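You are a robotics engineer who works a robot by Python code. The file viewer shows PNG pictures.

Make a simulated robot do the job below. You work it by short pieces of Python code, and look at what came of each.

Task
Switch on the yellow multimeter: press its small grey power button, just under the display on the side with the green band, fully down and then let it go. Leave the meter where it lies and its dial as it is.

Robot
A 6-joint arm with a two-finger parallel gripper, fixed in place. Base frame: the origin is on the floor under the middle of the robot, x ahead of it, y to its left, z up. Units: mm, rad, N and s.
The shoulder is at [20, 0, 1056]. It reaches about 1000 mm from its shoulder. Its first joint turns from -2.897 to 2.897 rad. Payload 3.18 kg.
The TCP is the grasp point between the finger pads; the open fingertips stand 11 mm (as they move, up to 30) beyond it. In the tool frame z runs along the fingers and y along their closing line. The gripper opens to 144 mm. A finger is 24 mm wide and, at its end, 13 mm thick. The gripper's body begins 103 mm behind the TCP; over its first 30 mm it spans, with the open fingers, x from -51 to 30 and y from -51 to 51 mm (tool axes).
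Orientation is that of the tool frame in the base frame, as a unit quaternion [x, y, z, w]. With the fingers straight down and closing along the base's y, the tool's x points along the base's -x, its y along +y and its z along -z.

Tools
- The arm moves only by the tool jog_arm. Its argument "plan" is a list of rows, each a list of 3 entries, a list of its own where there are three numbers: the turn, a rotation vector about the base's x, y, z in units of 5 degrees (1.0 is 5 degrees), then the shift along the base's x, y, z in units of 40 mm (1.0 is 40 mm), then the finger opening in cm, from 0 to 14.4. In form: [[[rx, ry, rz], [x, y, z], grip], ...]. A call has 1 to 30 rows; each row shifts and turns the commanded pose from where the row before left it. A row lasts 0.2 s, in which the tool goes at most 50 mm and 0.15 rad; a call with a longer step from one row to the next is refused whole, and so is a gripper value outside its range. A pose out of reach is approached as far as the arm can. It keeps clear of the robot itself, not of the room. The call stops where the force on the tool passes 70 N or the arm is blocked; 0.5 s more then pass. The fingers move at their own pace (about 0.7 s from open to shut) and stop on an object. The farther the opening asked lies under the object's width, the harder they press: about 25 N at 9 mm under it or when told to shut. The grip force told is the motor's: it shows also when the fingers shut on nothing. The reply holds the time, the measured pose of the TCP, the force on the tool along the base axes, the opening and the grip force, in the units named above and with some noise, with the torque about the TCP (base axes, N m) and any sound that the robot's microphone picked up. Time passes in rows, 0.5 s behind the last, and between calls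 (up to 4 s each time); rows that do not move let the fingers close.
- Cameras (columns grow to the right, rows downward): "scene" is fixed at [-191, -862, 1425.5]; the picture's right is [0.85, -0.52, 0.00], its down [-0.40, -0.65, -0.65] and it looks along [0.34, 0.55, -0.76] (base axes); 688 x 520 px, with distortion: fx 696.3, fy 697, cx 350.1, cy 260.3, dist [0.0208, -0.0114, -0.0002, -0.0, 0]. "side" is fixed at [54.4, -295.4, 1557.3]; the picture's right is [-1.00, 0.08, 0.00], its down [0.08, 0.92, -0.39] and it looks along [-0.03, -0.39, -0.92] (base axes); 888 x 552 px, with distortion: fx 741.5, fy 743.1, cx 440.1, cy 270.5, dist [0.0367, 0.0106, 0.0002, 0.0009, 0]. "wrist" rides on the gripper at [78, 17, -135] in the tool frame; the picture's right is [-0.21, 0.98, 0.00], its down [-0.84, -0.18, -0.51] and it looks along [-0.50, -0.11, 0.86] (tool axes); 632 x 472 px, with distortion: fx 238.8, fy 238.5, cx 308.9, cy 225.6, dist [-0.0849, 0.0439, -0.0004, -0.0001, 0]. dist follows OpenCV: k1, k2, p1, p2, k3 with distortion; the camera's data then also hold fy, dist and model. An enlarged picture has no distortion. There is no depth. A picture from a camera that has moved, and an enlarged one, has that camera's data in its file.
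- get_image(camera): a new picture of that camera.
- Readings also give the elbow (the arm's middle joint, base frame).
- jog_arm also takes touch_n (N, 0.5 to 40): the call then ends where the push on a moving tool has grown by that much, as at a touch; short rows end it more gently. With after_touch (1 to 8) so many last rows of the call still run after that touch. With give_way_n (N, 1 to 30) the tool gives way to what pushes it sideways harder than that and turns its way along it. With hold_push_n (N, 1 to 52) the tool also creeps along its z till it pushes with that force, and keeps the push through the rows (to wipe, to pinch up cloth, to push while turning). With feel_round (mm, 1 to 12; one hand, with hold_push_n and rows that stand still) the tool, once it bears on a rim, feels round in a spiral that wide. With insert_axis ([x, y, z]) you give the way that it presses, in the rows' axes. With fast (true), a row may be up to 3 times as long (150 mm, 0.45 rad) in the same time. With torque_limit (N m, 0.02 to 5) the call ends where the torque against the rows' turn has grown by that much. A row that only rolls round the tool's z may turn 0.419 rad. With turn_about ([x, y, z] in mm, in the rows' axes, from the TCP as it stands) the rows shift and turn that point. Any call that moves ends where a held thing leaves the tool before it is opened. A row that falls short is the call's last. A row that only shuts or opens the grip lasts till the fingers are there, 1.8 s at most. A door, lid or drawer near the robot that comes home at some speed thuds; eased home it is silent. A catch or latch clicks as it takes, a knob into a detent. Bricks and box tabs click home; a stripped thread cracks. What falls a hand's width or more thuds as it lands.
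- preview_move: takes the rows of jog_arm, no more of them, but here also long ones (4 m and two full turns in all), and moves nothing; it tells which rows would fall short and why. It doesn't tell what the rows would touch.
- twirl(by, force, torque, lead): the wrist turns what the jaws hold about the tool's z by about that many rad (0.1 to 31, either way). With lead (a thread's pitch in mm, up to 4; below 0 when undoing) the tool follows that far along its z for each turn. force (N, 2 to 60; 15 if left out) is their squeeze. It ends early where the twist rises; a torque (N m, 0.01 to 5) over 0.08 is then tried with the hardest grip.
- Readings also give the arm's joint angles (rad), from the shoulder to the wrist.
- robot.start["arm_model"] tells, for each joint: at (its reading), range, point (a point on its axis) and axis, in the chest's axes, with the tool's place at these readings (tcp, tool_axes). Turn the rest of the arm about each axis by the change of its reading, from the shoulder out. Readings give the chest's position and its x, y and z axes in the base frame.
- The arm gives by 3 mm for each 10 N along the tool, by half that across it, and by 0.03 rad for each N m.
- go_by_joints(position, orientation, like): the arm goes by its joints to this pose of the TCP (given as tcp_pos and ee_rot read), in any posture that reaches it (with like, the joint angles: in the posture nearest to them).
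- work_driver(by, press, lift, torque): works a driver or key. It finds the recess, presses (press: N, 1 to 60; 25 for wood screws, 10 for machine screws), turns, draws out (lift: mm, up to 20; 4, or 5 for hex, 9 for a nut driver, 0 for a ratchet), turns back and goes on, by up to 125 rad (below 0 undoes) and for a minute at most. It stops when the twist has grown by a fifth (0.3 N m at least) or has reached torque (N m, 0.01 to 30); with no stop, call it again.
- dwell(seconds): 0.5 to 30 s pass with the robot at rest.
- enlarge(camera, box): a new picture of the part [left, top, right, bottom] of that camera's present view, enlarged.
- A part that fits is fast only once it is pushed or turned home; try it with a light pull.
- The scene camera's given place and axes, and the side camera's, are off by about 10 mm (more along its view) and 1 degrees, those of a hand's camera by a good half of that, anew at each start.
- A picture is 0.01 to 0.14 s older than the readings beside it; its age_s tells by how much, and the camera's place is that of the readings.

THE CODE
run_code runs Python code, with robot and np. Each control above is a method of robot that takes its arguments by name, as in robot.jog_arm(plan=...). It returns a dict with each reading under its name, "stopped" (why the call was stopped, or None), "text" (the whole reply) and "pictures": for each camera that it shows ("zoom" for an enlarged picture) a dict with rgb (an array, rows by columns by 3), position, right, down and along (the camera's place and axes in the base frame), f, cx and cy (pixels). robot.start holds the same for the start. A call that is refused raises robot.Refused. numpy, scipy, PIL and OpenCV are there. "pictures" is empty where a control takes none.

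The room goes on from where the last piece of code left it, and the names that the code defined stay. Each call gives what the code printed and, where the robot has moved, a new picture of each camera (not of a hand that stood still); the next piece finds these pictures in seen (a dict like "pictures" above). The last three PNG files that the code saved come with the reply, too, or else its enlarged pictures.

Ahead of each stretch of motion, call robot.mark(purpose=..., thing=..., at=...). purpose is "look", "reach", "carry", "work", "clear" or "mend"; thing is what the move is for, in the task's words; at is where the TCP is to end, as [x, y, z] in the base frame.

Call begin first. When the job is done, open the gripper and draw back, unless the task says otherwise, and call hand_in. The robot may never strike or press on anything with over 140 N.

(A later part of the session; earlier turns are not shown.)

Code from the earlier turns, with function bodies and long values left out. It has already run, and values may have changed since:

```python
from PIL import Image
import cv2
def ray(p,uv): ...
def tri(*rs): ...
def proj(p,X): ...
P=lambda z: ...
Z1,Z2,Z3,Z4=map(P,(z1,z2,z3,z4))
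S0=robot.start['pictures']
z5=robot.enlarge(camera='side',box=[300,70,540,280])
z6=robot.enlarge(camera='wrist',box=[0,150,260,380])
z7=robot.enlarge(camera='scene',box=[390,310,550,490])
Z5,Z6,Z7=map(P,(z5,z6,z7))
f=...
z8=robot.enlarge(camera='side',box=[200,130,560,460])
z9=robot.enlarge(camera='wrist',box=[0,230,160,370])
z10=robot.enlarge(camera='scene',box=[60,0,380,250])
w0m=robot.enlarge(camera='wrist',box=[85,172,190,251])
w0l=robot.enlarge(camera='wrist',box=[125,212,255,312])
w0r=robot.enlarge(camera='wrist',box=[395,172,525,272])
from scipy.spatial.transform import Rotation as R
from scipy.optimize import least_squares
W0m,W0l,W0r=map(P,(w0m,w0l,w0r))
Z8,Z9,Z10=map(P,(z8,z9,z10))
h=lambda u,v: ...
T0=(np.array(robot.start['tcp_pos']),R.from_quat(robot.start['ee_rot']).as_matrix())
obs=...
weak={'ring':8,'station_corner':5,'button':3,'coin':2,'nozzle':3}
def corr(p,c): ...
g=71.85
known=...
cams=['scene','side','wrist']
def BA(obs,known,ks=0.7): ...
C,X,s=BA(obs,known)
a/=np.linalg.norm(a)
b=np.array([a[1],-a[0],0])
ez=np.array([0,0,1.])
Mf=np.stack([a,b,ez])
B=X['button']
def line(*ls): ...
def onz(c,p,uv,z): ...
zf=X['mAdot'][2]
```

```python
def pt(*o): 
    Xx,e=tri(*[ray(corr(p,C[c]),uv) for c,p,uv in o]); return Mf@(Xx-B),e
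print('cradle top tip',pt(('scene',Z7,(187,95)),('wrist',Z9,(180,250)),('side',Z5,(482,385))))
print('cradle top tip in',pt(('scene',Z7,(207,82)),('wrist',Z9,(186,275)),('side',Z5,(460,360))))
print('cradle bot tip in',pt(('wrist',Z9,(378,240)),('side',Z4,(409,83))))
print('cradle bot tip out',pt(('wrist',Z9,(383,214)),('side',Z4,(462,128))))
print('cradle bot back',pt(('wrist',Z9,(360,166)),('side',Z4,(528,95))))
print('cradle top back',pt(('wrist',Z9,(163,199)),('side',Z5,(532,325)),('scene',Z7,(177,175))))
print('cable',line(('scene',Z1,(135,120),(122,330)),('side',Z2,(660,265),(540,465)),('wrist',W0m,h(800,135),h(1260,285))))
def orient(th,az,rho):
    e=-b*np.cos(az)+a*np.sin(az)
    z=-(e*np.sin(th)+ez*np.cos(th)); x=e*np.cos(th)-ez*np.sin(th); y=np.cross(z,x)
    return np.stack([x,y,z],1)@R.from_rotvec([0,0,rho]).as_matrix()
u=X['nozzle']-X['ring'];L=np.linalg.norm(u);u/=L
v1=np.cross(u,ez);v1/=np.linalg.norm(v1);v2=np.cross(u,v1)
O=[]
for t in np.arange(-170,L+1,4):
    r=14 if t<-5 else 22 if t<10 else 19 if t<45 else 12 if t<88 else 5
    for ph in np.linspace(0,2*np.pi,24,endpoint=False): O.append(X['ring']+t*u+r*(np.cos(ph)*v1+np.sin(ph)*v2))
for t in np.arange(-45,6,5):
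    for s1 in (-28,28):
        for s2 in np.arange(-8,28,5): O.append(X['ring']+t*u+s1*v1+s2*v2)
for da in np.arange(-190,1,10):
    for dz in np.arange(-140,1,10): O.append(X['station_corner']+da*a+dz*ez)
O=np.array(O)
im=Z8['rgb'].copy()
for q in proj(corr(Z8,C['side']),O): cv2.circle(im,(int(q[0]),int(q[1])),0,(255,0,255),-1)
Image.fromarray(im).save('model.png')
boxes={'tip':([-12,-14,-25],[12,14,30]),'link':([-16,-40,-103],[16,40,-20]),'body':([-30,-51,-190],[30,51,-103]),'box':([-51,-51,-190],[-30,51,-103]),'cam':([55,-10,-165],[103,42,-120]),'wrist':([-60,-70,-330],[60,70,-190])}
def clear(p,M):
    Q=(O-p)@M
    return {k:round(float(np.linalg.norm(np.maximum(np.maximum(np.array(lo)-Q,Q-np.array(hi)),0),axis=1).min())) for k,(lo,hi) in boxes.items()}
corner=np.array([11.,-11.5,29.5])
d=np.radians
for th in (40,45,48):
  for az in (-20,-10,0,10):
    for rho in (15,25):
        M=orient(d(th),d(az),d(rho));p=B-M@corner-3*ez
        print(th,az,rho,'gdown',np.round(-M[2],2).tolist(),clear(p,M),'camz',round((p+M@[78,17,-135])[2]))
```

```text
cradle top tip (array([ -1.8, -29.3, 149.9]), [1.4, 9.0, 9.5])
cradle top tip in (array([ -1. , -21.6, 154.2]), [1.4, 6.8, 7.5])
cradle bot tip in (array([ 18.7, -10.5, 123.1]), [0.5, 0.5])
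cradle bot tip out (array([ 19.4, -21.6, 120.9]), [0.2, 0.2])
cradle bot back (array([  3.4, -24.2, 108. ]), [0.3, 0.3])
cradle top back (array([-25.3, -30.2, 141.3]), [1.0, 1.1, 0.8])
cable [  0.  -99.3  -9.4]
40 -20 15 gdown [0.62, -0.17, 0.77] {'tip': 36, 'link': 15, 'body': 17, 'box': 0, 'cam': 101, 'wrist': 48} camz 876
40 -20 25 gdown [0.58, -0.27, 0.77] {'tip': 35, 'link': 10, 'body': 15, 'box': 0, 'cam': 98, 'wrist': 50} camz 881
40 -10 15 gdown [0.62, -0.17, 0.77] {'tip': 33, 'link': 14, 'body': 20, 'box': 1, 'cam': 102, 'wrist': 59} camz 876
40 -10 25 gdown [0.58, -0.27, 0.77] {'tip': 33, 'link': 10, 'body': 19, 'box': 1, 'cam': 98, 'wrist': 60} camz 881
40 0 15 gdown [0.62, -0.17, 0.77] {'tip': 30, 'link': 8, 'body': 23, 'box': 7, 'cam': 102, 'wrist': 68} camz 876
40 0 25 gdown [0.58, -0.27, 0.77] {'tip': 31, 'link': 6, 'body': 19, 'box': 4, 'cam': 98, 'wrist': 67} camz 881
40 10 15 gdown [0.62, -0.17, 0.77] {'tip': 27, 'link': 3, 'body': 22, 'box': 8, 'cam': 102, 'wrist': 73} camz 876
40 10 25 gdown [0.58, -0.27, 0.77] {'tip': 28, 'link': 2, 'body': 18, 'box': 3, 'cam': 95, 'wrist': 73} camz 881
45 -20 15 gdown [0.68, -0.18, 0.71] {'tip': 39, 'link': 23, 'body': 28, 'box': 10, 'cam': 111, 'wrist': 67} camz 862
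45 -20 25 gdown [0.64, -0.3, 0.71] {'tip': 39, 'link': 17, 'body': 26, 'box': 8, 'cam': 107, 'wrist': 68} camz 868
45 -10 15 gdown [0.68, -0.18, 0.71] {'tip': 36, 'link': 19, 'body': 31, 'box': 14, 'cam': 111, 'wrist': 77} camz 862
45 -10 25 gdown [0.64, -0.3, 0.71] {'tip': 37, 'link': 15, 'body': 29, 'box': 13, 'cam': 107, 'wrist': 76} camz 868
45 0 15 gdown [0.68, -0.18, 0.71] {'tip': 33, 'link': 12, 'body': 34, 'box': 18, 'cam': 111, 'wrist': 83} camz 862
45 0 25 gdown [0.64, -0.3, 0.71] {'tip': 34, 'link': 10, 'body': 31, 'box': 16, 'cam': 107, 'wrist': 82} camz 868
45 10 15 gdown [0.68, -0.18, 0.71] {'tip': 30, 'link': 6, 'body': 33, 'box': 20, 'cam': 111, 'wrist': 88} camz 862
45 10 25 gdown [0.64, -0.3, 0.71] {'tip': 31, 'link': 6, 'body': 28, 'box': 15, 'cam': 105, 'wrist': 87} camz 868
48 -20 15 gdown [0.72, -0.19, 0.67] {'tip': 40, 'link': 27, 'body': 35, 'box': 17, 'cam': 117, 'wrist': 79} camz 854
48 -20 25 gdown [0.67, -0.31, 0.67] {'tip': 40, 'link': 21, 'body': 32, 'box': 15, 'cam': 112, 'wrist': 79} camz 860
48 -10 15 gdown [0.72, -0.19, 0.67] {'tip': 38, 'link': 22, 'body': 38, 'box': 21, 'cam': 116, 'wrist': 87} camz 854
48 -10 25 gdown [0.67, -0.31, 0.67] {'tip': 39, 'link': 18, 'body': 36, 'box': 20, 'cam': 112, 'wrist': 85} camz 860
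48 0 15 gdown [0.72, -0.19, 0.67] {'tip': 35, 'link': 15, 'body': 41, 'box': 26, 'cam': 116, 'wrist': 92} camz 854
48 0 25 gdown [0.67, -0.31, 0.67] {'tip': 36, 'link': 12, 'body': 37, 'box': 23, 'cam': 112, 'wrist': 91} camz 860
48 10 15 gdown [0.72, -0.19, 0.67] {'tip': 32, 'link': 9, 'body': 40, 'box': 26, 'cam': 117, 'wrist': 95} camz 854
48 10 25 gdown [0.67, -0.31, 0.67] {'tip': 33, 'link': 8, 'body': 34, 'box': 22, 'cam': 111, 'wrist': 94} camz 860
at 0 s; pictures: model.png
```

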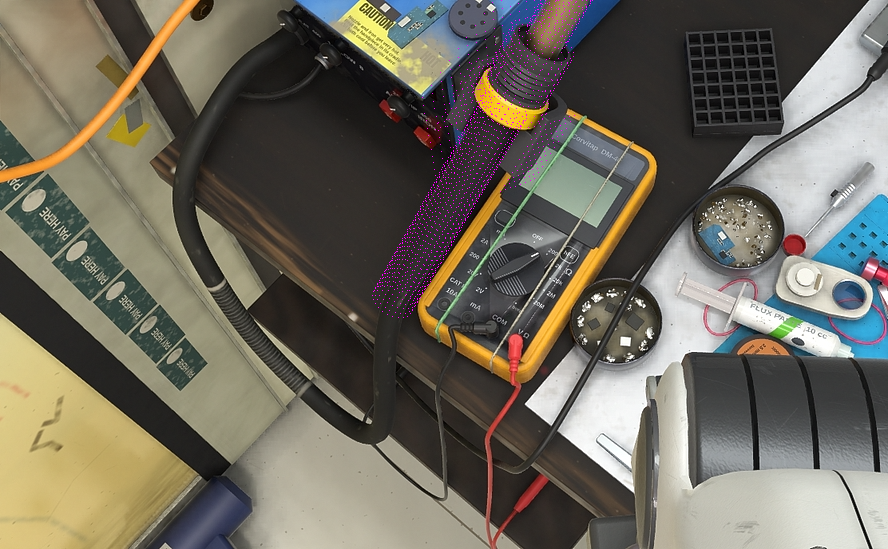

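```python
Mt=orient(d(45),d(-10),d(20))
def rows(p0,M0,p1,M1,n,grip=0,ctrl=None,ease=True):
    rv=R.from_matrix(M1@M0.T).as_rotvec()
    t=np.linspace(0,1,n+1); s=(1-np.cos(np.pi*t))/2 if ease else t
    if ctrl is None: ctrl=(p0+p1)/2
    ps=[(1-k)**2*p0+2*k*(1-k)*ctrl+k*k*p1 for k in s]
    plan=[[(rv*(s[i+1]-s[i])/d(5)).tolist(),((ps[i+1]-ps[i])/40).tolist(),grip] for i in range(n)]
    return plan,[(ps[i],R.from_rotvec(rv*s[i]).as_matrix()@M0) for i in range(n+1)]
e=-b*np.cos(d(-10))+a*np.sin(d(-10))
p_hover=B+7*ez-Mt@corner
p_pre=B+45*e+36*ez-Mt@corner
print(p_pre,p_hover,clear(p_hover,Mt))
ctrl=p_pre+np.array([-55,70,50.])
plan,poses=rows(T0[0],T0[1],p_pre,Mt,14,0,ctrl)
for (p,M),r in zip(poses[1:],plan): print(p,p+M@corner,round(np.linalg.norm(r[0])*d(5),3),round(np.linalg.norm(r[1])*40,1),clear(p,M))
plan2,_=rows(p_pre,Mt,p_hover-12*ez,Mt,4)
pv=robot.preview_move(plan=plan+plan2);print(pv)
am=robot.start['arm_model']
def fk(q):
    Tm=np.eye(4)
    pts=[]
    for i in range(7):
        ax=np.array(am['axis'][i]);po=np.array(am['point'][i])
        pts.append(Tm[:3,:3]@po+Tm[:3,3]+[0,0,1056])
        Rr=R.from_rotvec(ax*(q[i]-am['at'][i])).as_matrix();A=np.eye(4);A[:3,:3]=Rr;A[:3,3]=po-Rr@po;Tm=Tm@A
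    return Tm[:3,:3]@am['tcp']+Tm[:3,3]+[0,0,1056],Tm[:3,:3]@np.array(am['tool_axes']).T,pts
q=np.array(am['at'])
for p,M in poses+[(p_hover,Mt)]:
    q=least_squares(lambda q:np.r_[fk(q)[0]-p,200*R.from_matrix(fk(q)[1]@M.T).as_rotvec(),q[2]],q).x
    print(np.round(q,2).tolist(),fk(q)[2][5])
```

```text
[  -1.1 -600.4  856.5] [  39.2 -620.4  827.5] {'tip': 31, 'link': 13, 'body': 29, 'box': 14, 'cam': 108, 'wrist': 77}
[ -25.5 -361.9  951.2] [ -36.3 -373.3  921.6] 0.014 4.5 {'tip': 227, 'link': 210, 'body': 228, 'box': 227, 'cam': 292, 'wrist': 261}
[ -27.6 -374.5  947.8] [ -37.8 -385.6  917.9] 0.041 13.2 {'tip': 215, 'link': 199, 'body': 216, 'box': 214, 'cam': 283, 'wrist': 249}
[ -30.5 -394.1  942.3] [ -39.8 -404.9  912. ] 0.066 20.6 {'tip': 196, 'link': 181, 'body': 198, 'box': 195, 'cam': 270, 'wrist': 231}
[ -33.5 -419.   935. ] [ -41.5 -429.4  904.1] 0.088 26.2 {'tip': 173, 'link': 159, 'body': 177, 'box': 172, 'cam': 254, 'wrist': 207}
[ -35.6 -447.2  926.1] [ -41.9 -457.2  894.7] 0.105 29.6 {'tip': 147, 'link': 136, 'body': 156, 'box': 148, 'cam': 238, 'wrist': 182}
[ -36.1 -476.4  916.1] [ -40.5 -486.1  884.3] 0.118 30.9 {'tip': 122, 'link': 115, 'body': 136, 'box': 125, 'cam': 222, 'wrist': 161}
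[ -34.5 -504.7  905.5] [ -36.9 -514.3  873.4] 0.124 30.3 {'tip': 97, 'link': 96, 'body': 119, 'box': 106, 'cam': 208, 'wrist': 146}
[ -30.8 -530.5  894.7] [ -31.2 -540.1  862.6] 0.124 28.1 {'tip': 74, 'link': 78, 'body': 108, 'box': 93, 'cam': 194, 'wrist': 135}
[ -25.3 -552.6  884.5] [ -23.7 -562.4  852.5] 0.118 25.0 {'tip': 56, 'link': 65, 'body': 101, 'box': 84, 'cam': 180, 'wrist': 131}
[ -18.7 -570.4  875.2] [ -15.5 -580.6  843.4] 0.105 21.2 {'tip': 46, 'link': 56, 'body': 95, 'box': 80, 'cam': 168, 'wrist': 130}
[ -12.1 -583.9  867.3] [  -7.4 -594.4  835.9] 0.088 17.0 {'tip': 38, 'link': 46, 'body': 89, 'box': 74, 'cam': 159, 'wrist': 127}
[  -6.3 -593.3  861.4] [  -0.6 -604.   830.2] 0.066 12.4 {'tip': 32, 'link': 38, 'body': 82, 'box': 69, 'cam': 152, 'wrist': 124}
[  -2.5 -598.7  857.7] [   3.9 -609.7  826.7] 0.041 7.6 {'tip': 29, 'link': 33, 'body': 77, 'box': 66, 'cam': 149, 'wrist': 123}
[  -1.1 -600.4  856.5] [   5.4 -611.5  825.5] 0.014 2.6 {'tip': 28, 'link': 31, 'body': 75, 'box': 65, 'cam': 147, 'wrist': 122}
{'stopped': None, 'text': 'every row is in reach', 'every row is in reach': '', 'pictures': {}}
[1.7, 0.16, -0.0, 2.22, 0.0, 0.75, -1.7] [ -24.7 -357.6 1218.4]
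[1.7, 0.18, 0.0, 2.21, 0.01, 0.75, -1.7] [ -28.1 -361.7 1217.2]
[1.73, 0.21, -0.0, 2.18, 0.06, 0.76, -1.73] [ -38.1 -373.6 1213.6]
[1.76, 0.26, -0.0, 2.12, 0.13, 0.77, -1.76] [ -53.7 -391.8 1207.3]
[1.79, 0.33, 0.0, 2.05, 0.21, 0.79, -1.8] [ -73.3 -413.9 1197.9]
[1.83, 0.41, 0.0, 1.97, 0.32, 0.81, -1.83] [ -94.8 -437.4 1185.2]
[1.86, 0.49, 0.0, 1.89, 0.42, 0.84, -1.86] [-116.  -459.7 1169.2]
[1.88, 0.57, 0.0, 1.81, 0.54, 0.86, -1.87] [-135.  -479.1 1150.4]
[1.9, 0.64, -0.0, 1.75, 0.65, 0.89, -1.88] [-150.2 -494.3 1129.7]
[1.91, 0.7, 0.0, 1.71, 0.76, 0.9, -1.89] [-160.8 -505.  1108.4]
[1.92, 0.75, -0.0, 1.68, 0.87, 0.91, -1.9] [-167.1 -511.6 1088. ]
[1.92, 0.79, -0.0, 1.67, 0.96, 0.91, -1.91] [-169.8 -515.1 1070.2]
[1.92, 0.82, 0.0, 1.66, 1.03, 0.91, -1.92] [-170.3 -516.5 1056.4]
[1.92, 0.83, 0.0, 1.66, 1.08, 0.91, -1.93] [-169.9 -516.9 1047.6]
[1.92, 0.84, 0.0, 1.66, 1.09, 0.91, -1.94] [-169.6 -517.  1044.6]
[1.84, 0.9, -0.0, 1.63, 1.17, 0.86, -1.95] [-129.3 -537.  1015.6]
at 0 s; pictures: scene, wrist, side
```

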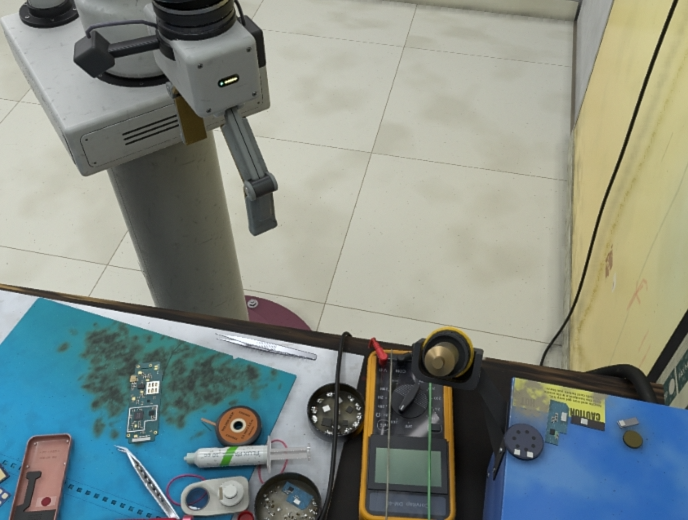

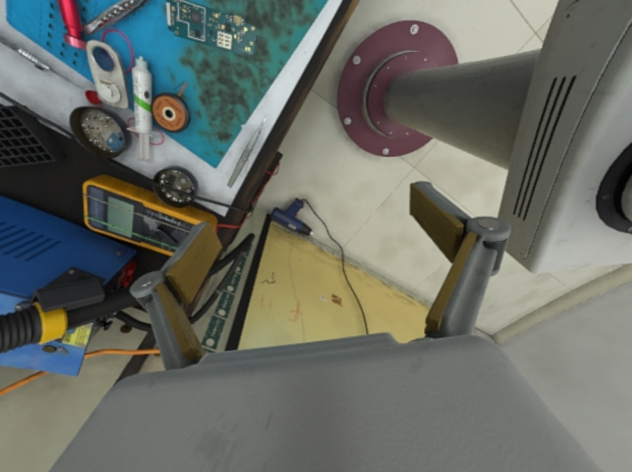

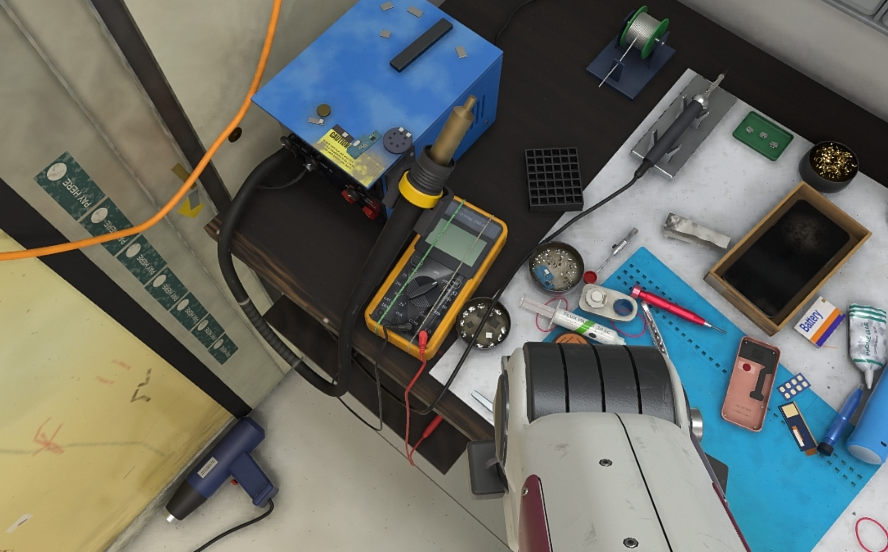

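```python
robot.mark(purpose='reach',thing="the multimeter's grey power button",at=p_hover.tolist())
r1=robot.jog_arm(plan=plan);print(r1['text'])
T1=(np.array(r1['tcp_pos']),R.from_quat(r1['ee_rot']).as_matrix())
print(T1[0]-p_pre,R.from_matrix(T1[1]@Mt.T).as_rotvec()*1000)
w1=robot.get_image(camera='wrist')['pictures']['wrist']
print(proj(corr(w1,C['wrist']),np.array([B,T1[0]+T1[1]@corner])))
c=proj(corr(w1,C['wrist']),B)[0]
w1m=robot.enlarge(camera='wrist',box=[int(c[0]-53),int(c[1]-50),int(c[0]+53),int(c[1]+29)])
w1b=robot.enlarge(camera='wrist',box=[int(c[0]-100),int(c[1]-90),int(c[0]+100),int(c[1]+60)])
s1=robot.enlarge(camera='scene',box=[345,385,461,472])
for i,z in enumerate([w1m,w1b,s1]):
    im=Image.fromarray(P(z)['rgb']);im.resize((im.width*2,im.height*2),Image.LANCZOS).save(f'w1_{i}.png')
```

```text
clock: 3.2
tcp_pos: [-1.4, -601.8, 857.0]
ee_rot: [0.362, 0.85, -0.02, 0.381]
force: [0.5, -0.4, -0.5]
wrist_torque: [0.03, -0.01, -0.02]
finger_gap: 0.0
finger_force: 19.7
joint angles: [1.922, 0.841, 0.0, 1.649, 1.086, 0.918, -1.929]
elbow: [-85.4, -300.6, 1290.2]
joints allow a turn about the tool's z of: [4.887, -1.047]
chest position: [-0.2, -0.8, 1057.0]
chest axes: [[1.0, 0.0, 0.0], [0.0, 1.0, 0.0], [0.0, 0.0, 1.0]]
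[-0.3 -1.4  0.5] [1.6 1.6 3.8]
[[296.6 177.5]
 [288.  196.7]]
at 3 s; pictures: scene, wrist, side, w1_0.png, w1_1.png, w1_2.png
```

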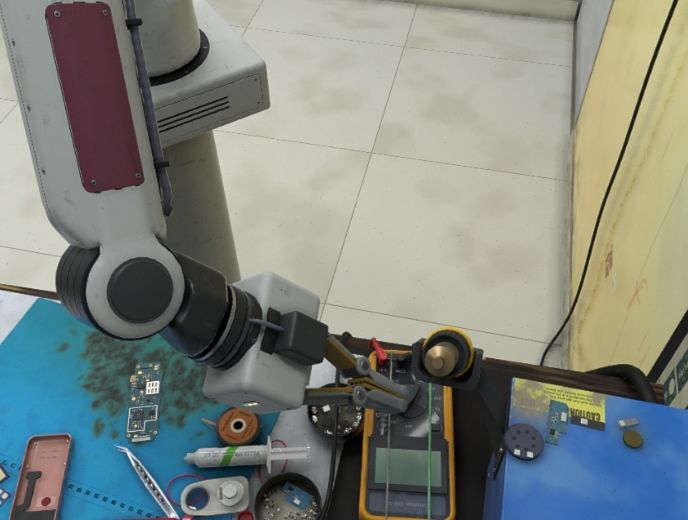

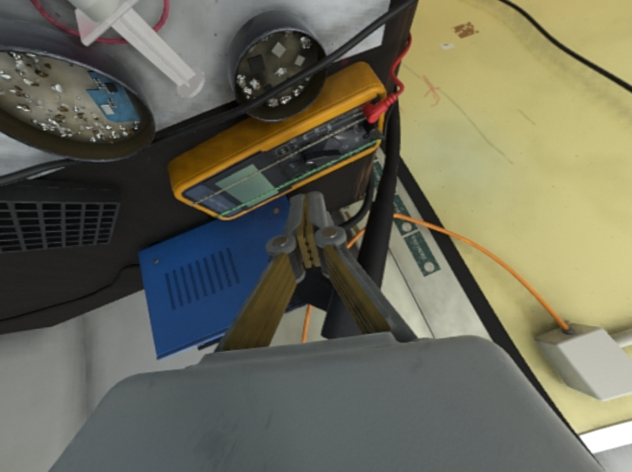

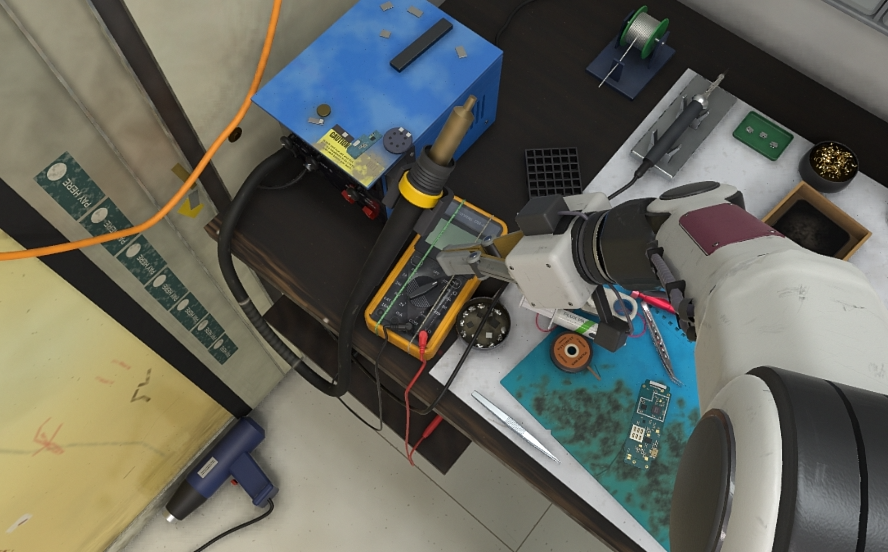

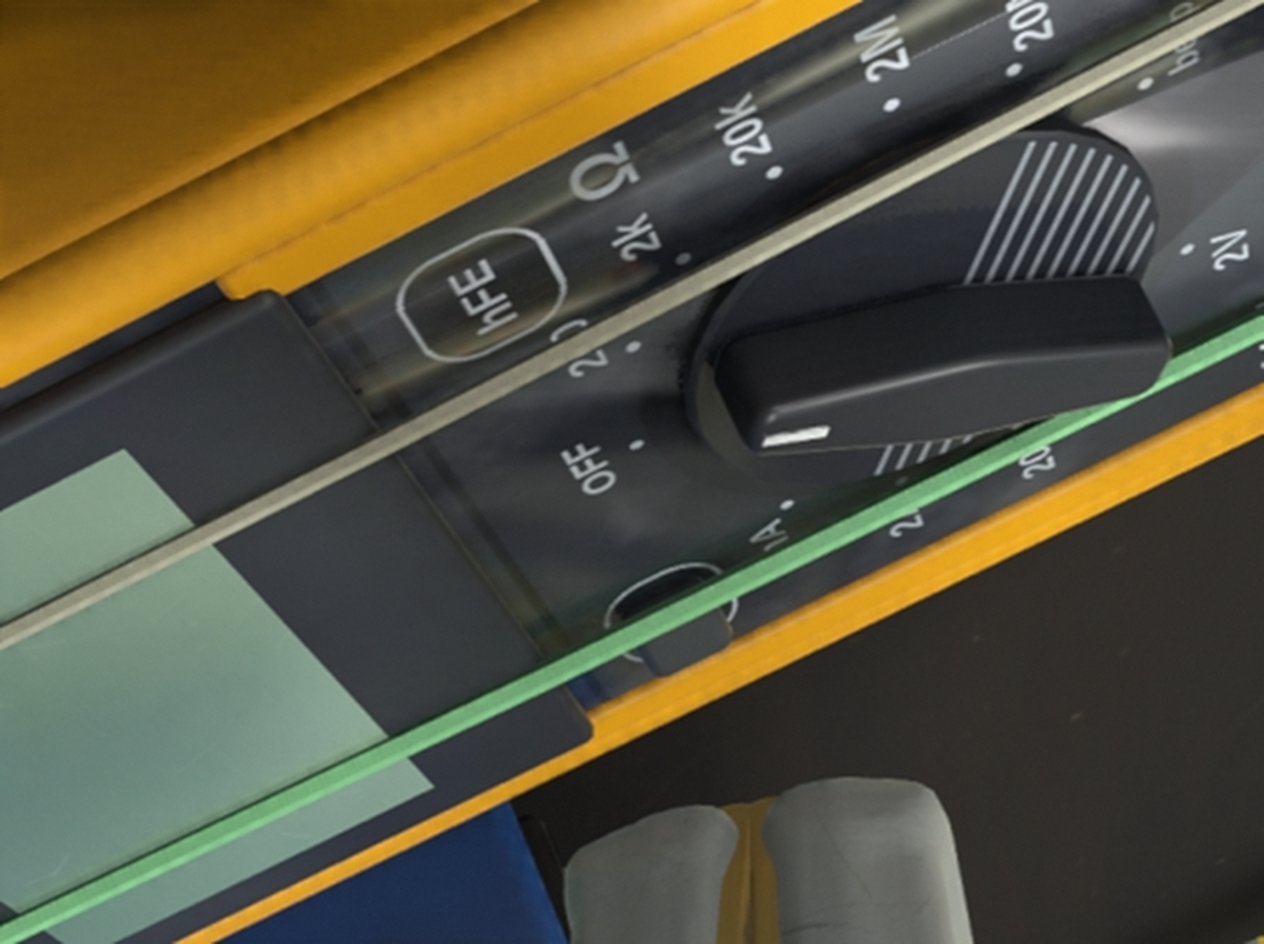

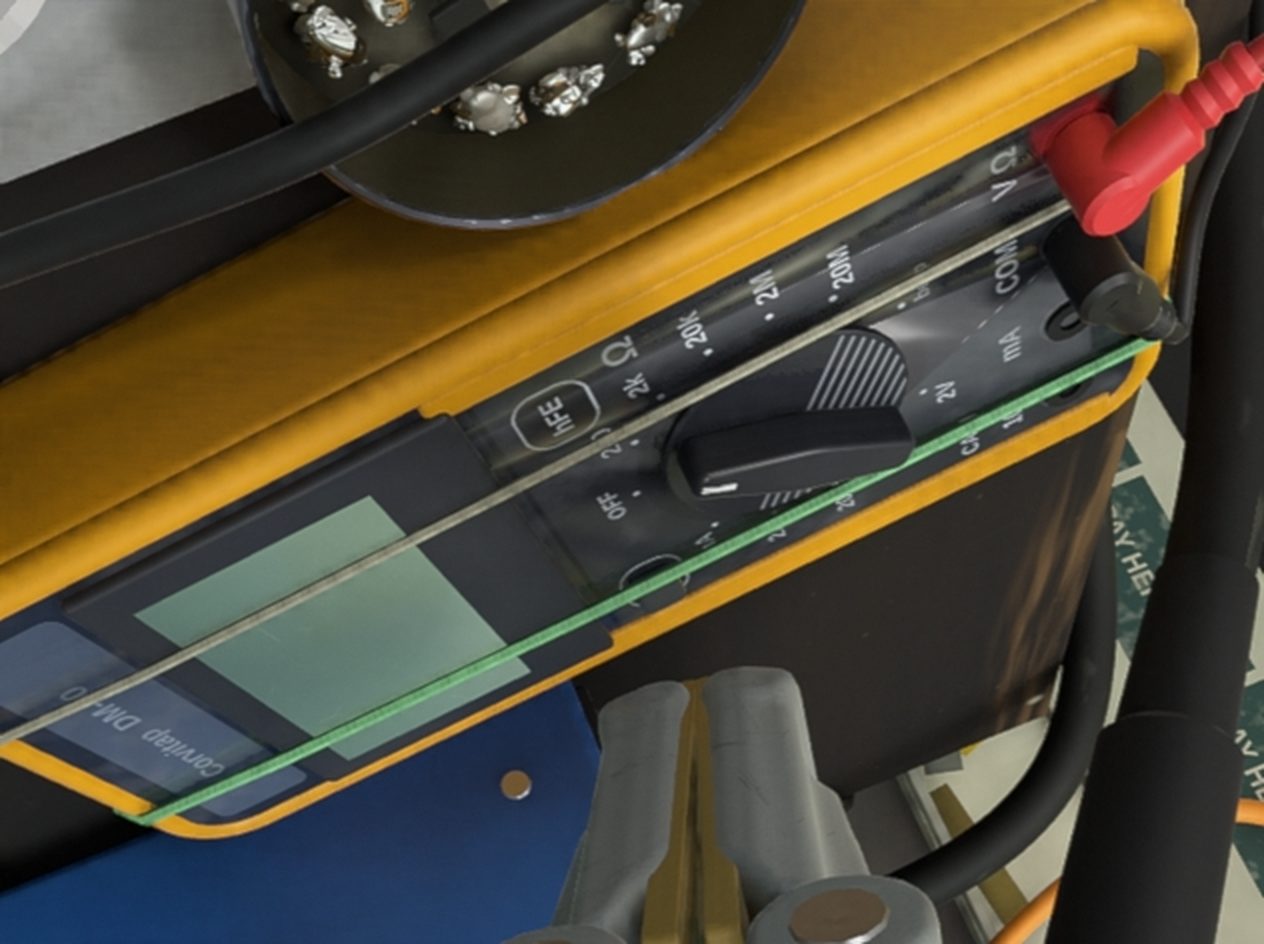

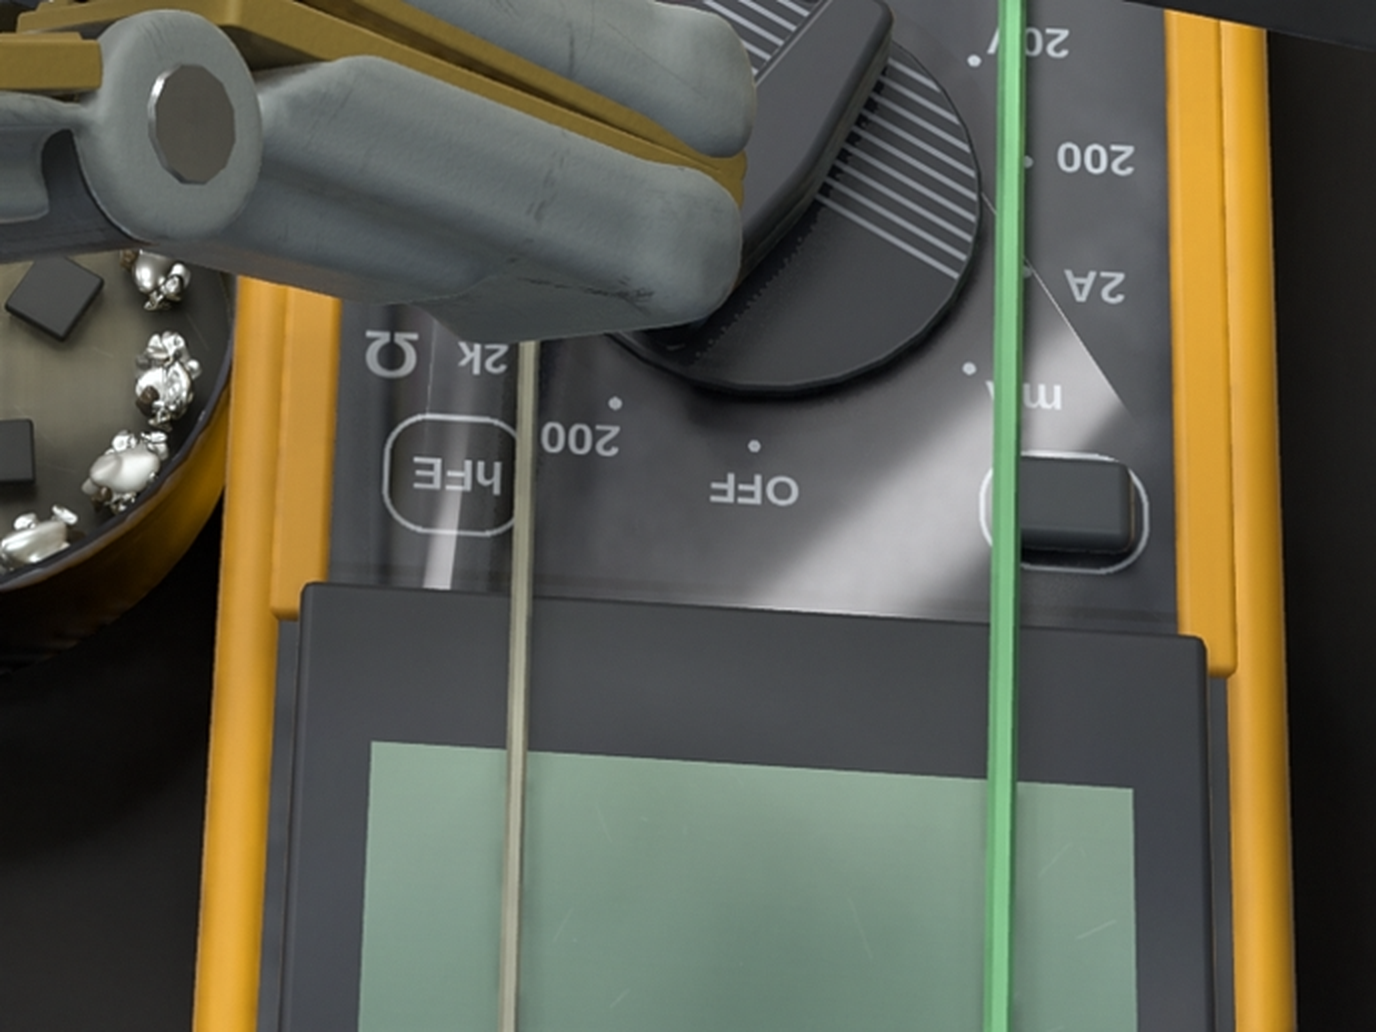

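```python
W1m,W1b,S1=map(P,(w1m,w1b,s1))
sd1=robot.enlarge(camera='side',box=[370,215,518,307]);D1=P(sd1)
for n,uv in {'OFFdot':(637,444),'mAdot':(786,505),'200dot':(633,347),'20kdot':(774,172),'2Mdot':(892,104),'lcd_a':(434,786),'lcd_b':(126,449),'dialmark':(796,436)}.items(): obs[n].append(('wrist',W1m,h(*uv)))
for n,uv in {'lcd_c':(134,615),'lcd_d':(348,759)}.items(): obs[n].append(('wrist',W1b,h(*uv)))
print(W1m['position'],W1b['position'],w1['position'],seen['wrist']['position'],T1[0]+T1[1]@T0[1].T@(S0['wrist']['position']-T0[0]))
C,X,s=BA(obs,known)
print(s.cost,s.x[:18].reshape(3,6));B=X['button']
for n in X: print(n,X[n],Mf@(X[n]-B))
cn,err=tri(ray(corr(W1m,C['wrist']),h(575,855)),ray(corr(S1,C['scene']),h(485,335)));print('corner',cn,T1[1].T@(cn-T1[0]),err)
def draw(p,c,T,name,zt=30):
    im=np.array(Image.fromarray(p['rgb']).resize((p['rgb'].shape[1]*2,p['rgb'].shape[0]*2),Image.LANCZOS));q=corr(p,C[c])
    f=lambda X:np.round((proj(q,X)+.5)*2-.5).astype(np.int32)
    rect=np.array([[12,-13,zt],[12,13,zt],[-12,13,zt],[-12,-13,zt]])
    cv2.polylines(im,[f(T[0]+rect@T[1].T)],True,(255,0,255),1)
    cv2.polylines(im,[f(T[0]+np.array([[12,0,0],[12,0,zt],[-12,0,zt],[-12,0,0]])@T[1].T)],False,(0,255,255),1)
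    for r_ in rect: cv2.polylines(im,[f(T[0]+np.array([r_,r_-[0,0,10]])@T[1].T)],False,(255,0,255),1)
    cv2.polylines(im,[f(np.array([B+i*3.5*a+j*5.5*b for i,j in [(1,1),(1,-1),(-1,-1),(-1,1)]]))],True,(255,0,0),1)
    Image.fromarray(im).save(name)
draw(W1m,'wrist',T1,'o0.png');draw(S1,'scene',T1,'o1.png');draw(D1,'side',T1,'o2.png')
```

```text
[-109.8 -502.4  905.8] [-109.8 -502.4  905.8] [-109.8 -502.4  905.8] [-109.8 -502.4  905.8] [-112.1 -503.   905.5]
18.36482617903312 [[ -1.3  -0.9   5.5  -0.1   2.8   9.9]
 [  5.    2.   -0.5   1.7  -0.4  -3.5]
 [  0.5  -2.3  -7.4  -8.    4.7 -12.4]]
OFFdot [  29.7 -612.7  790.3] [  4.1 -25.6  -2.7]
mAdot [  49.1 -616.5  790.2] [12.5 -7.7 -2.8]
200dot [  22.  -603.2  790.3] [  7.2 -37.4  -2.7]
20kdot [  21.4 -585.7  790.2] [ 20.9 -48.3  -2.8]
2Mdot [  25.8 -578.   790.2] [ 29.8 -49.3  -2.7]
lcd_a [  37.  -654.8  792.7] [-25.4   5.3  -0.3]
lcd_b [ -12.7 -618.7  792.7] [-25.8 -56.2  -0.3]
lcd_c [ -33.1 -646.8  792.7] [-60.5 -55.9  -0.3]
lcd_d [  16.5 -682.9  792.7] [-60.3   5.4  -0.3]
dialmark [  30.3 -599.5  800. ] [ 15.1 -32.9   7. ]
button [  47.8 -631.2  793. ] [0. 0. 0.]
whitechip [ -26.1 -545.3  768.8] [  25.3 -110.5  -24.2]
station_corner [  92.8 -667.7  898.3] [ -2.8  57.9 105.3]
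coin [ 133.9 -762.6  902.7] [-54.9 147.2 109.7]
ring [  40.5 -637.3  942.8] [ -9.3  -2.2 149.9]
nozzle [ -10.1 -678.3 1023.9] [-72.3 -18.7 230.9]
corner [   3.  -609.1  830.2] [11.4 -9.1 24. ] [0.3, 0.3]
at 3 s; pictures: o0.png, o1.png, o2.png
```

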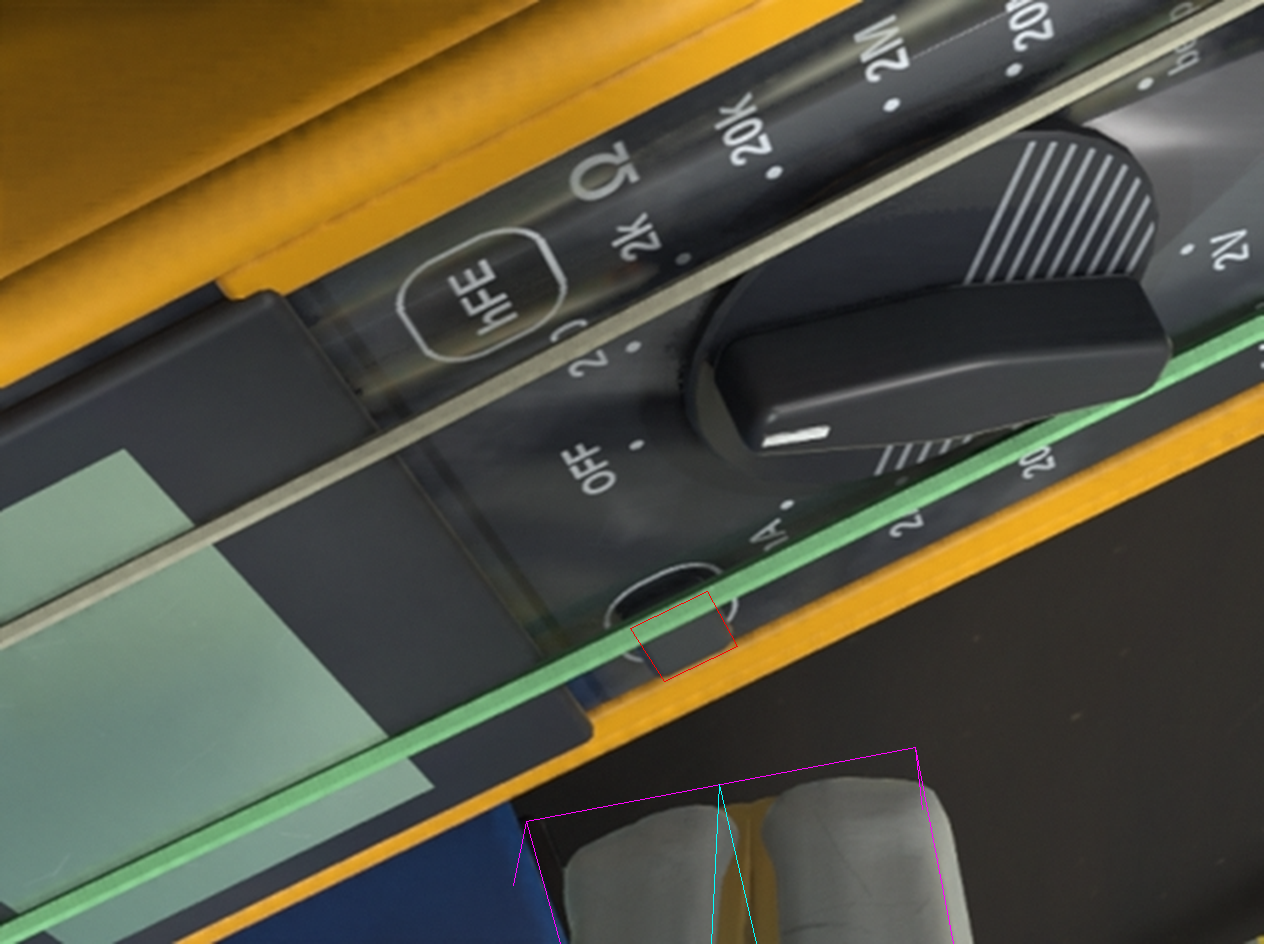

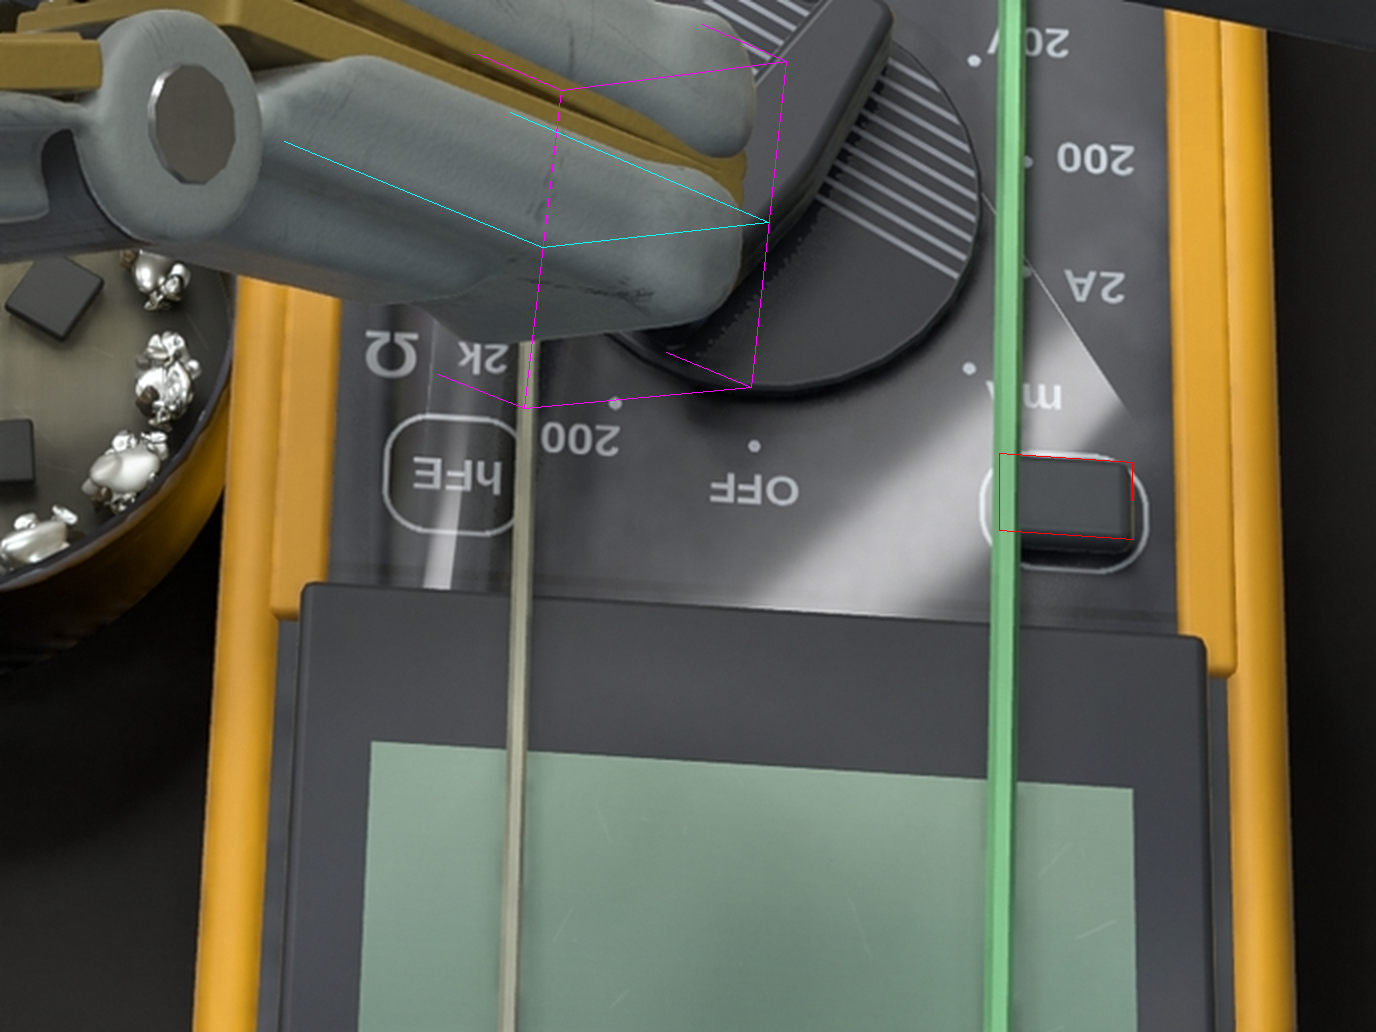

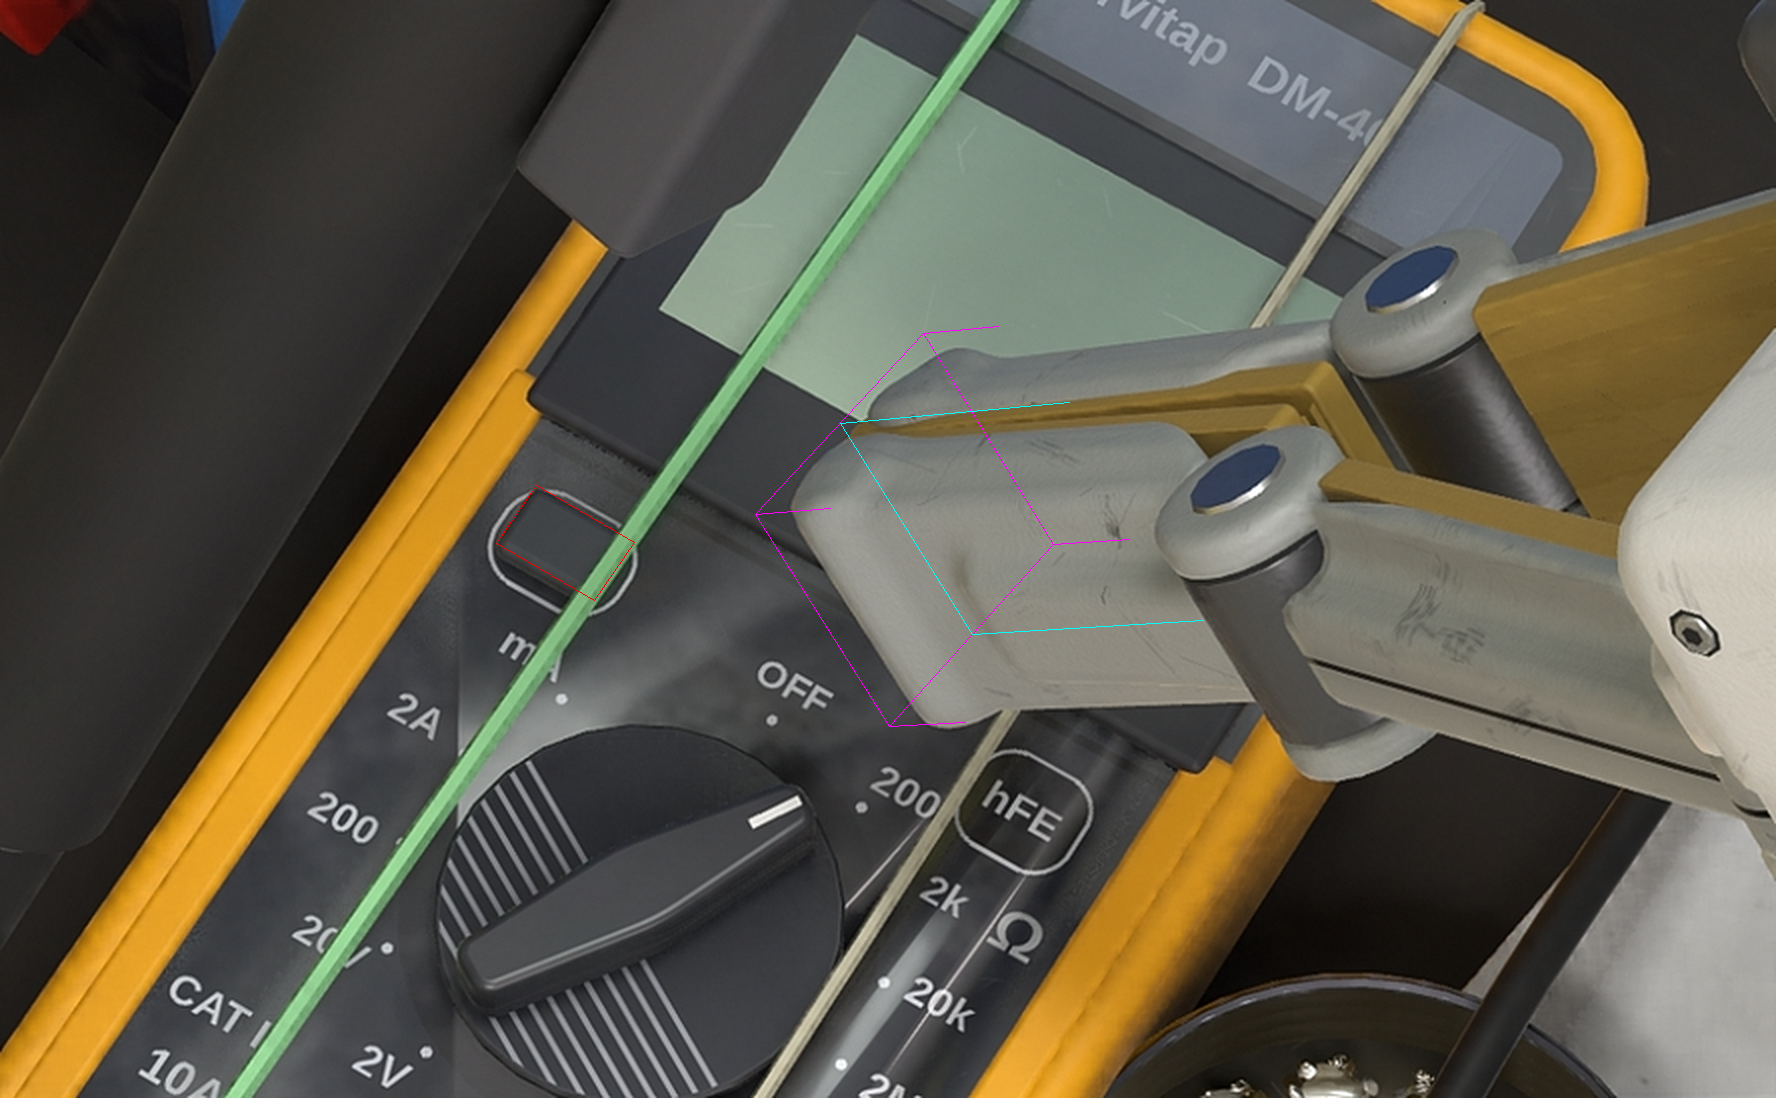

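```python
def tl(T,*o):
    Xx,e_=tri(*[ray(corr(p,C[c]),uv) for c,p,uv in o]); return T[1].T@(Xx-T[0]),e_
print('pad -x corner',tl(T1,('scene',S1,h(745,180)),('side',D1,h(851,430))))
print('knuckle cap -x,-y',tl(T1,('scene',S1,h(194,124)),('side',D1,h(1409,277))))
def onx(T,c,p,uv,x):
    o,dd=ray(corr(p,C[c]),uv);o=T[1].T@(o-T[0]);dd=T[1].T@dd;return o+dd*(x-o[0])/dd[0]
for x in (10.5,11.5,12.5): print(x,[onx(T1,'wrist',W1m,h(*uv),x) for uv in [(752,800),(635,819),(575,853)]])
print('cap +x,+y',onx(T1,'wrist',W1b,h(838,912),16))
O_old=O.copy()
O=O_old+(X['ring']-np.array([39.2,-638,939.7]))
A=np.array([11.2,-5.7,27.3])
A_now=T1[0]+T1[1]@A
dv=B+1*b+6*ez-A_now;print(Mf@(A_now-B),dv)
print(clear(T1[0]+dv,T1[1]))
```

```text
pad -x corner (array([-12.6,   2.2,  26.1]), [0.0, 0.0])
knuckle cap -x,-y (array([-13.9, -11.2, -34.2]), [0.1, 0.1])
10.5 [array([10.5,  1.9, 30. ]), array([10.5, -6. , 30.5]), array([10.5, -9.8, 26.7])]
11.5 [array([11.5,  2.1, 27.6]), array([11.5, -5.7, 28.1]), array([11.5, -9.4, 24.4])]
12.5 [array([12.5,  2.3, 25.2]), array([12.5, -5.3, 25.7]), array([12.5, -9. , 22.1])]
cap +x,+y [ 16.   15.7 -37.5]
[ -5.1 -46.5  35.9] [ 41.3 -24.  -29.9]
{'tip': 34, 'link': 12, 'body': 26, 'box': 10, 'cam': 104, 'wrist': 73}
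at 3 s; pictures: none, as the robot has not moved
```

```python
A=np.array([11.5,-5.6,27.])
dv=B+1*b+6*ez-(T1[0]+T1[1]@A)
cr=B+np.array([(-25,-30,141),(-2,-29,150),(19,-22,121),(3,-24,108)])@Mf
O=np.vstack([O,cr]);cl=clear(T1[0]+dv,T1[1]);print(cl,(cr-T1[0]-dv)@T1[1])
assert min(cl.values())>=8
plan,_=rows(T1[0],Mt,T1[0]+dv,Mt,7)
robot.mark(purpose='reach',thing="the multimeter's grey power button",at=(T1[0]+dv).tolist())
r2=robot.jog_arm(plan=plan,touch_n=4);print(r2['text'])
T2=(np.array(r2['tcp_pos']),R.from_quat(r2['ee_rot']).as_matrix());print(T2[0]-T1[0]-dv, Mf@(T2[0]+T2[1]@A-B))
W2=P(robot.enlarge(camera='wrist',box=[245,145,351,224]));S2=P(robot.enlarge(camera='scene',box=[365,385,481,472]));D2=P(robot.enlarge(camera='side',box=[350,215,498,307]))
draw(W2,'wrist',T2,'o0.png');draw(S2,'scene',T2,'o1.png');draw(D2,'side',T2,'o2.png')
```

```text
{'tip': 34, 'link': 12, 'body': 25, 'box': 10, 'cam': 104, 'wrist': 73} [[-61.3   0.7 -93.3]
 [-62.9  25.2 -96.1]
 [-44.1  39.  -68.1]
 [-37.5  20.2 -62.3]]
clock: 6.3
tcp_pos: [40.3, -625.9, 828.0]
ee_rot: [0.363, 0.85, -0.02, 0.382]
force: [0.2, -0.1, 0.5]
wrist_torque: [-0.01, 0.04, -0.03]
finger_gap: 0.0
finger_force: 19.8
joint angles: [1.838, 0.913, 0.0, 1.604, 1.154, 0.862, -1.93]
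elbow: [-66.1, -326.7, 1267.0]
joints allow a turn about the tool's z of: [4.887, -1.047]
chest position: [-0.2, -0.8, 1057.0]
chest axes: [[1.0, 0.0, 0.0], [0.0, 1.0, 0.0], [0.0, 0.0, 1.0]]
[0.1 0.3 0.9] [0.3 1.  6.9]
at 6 s; pictures: scene, wrist, side, o0.png, o1.png, o2.png
```

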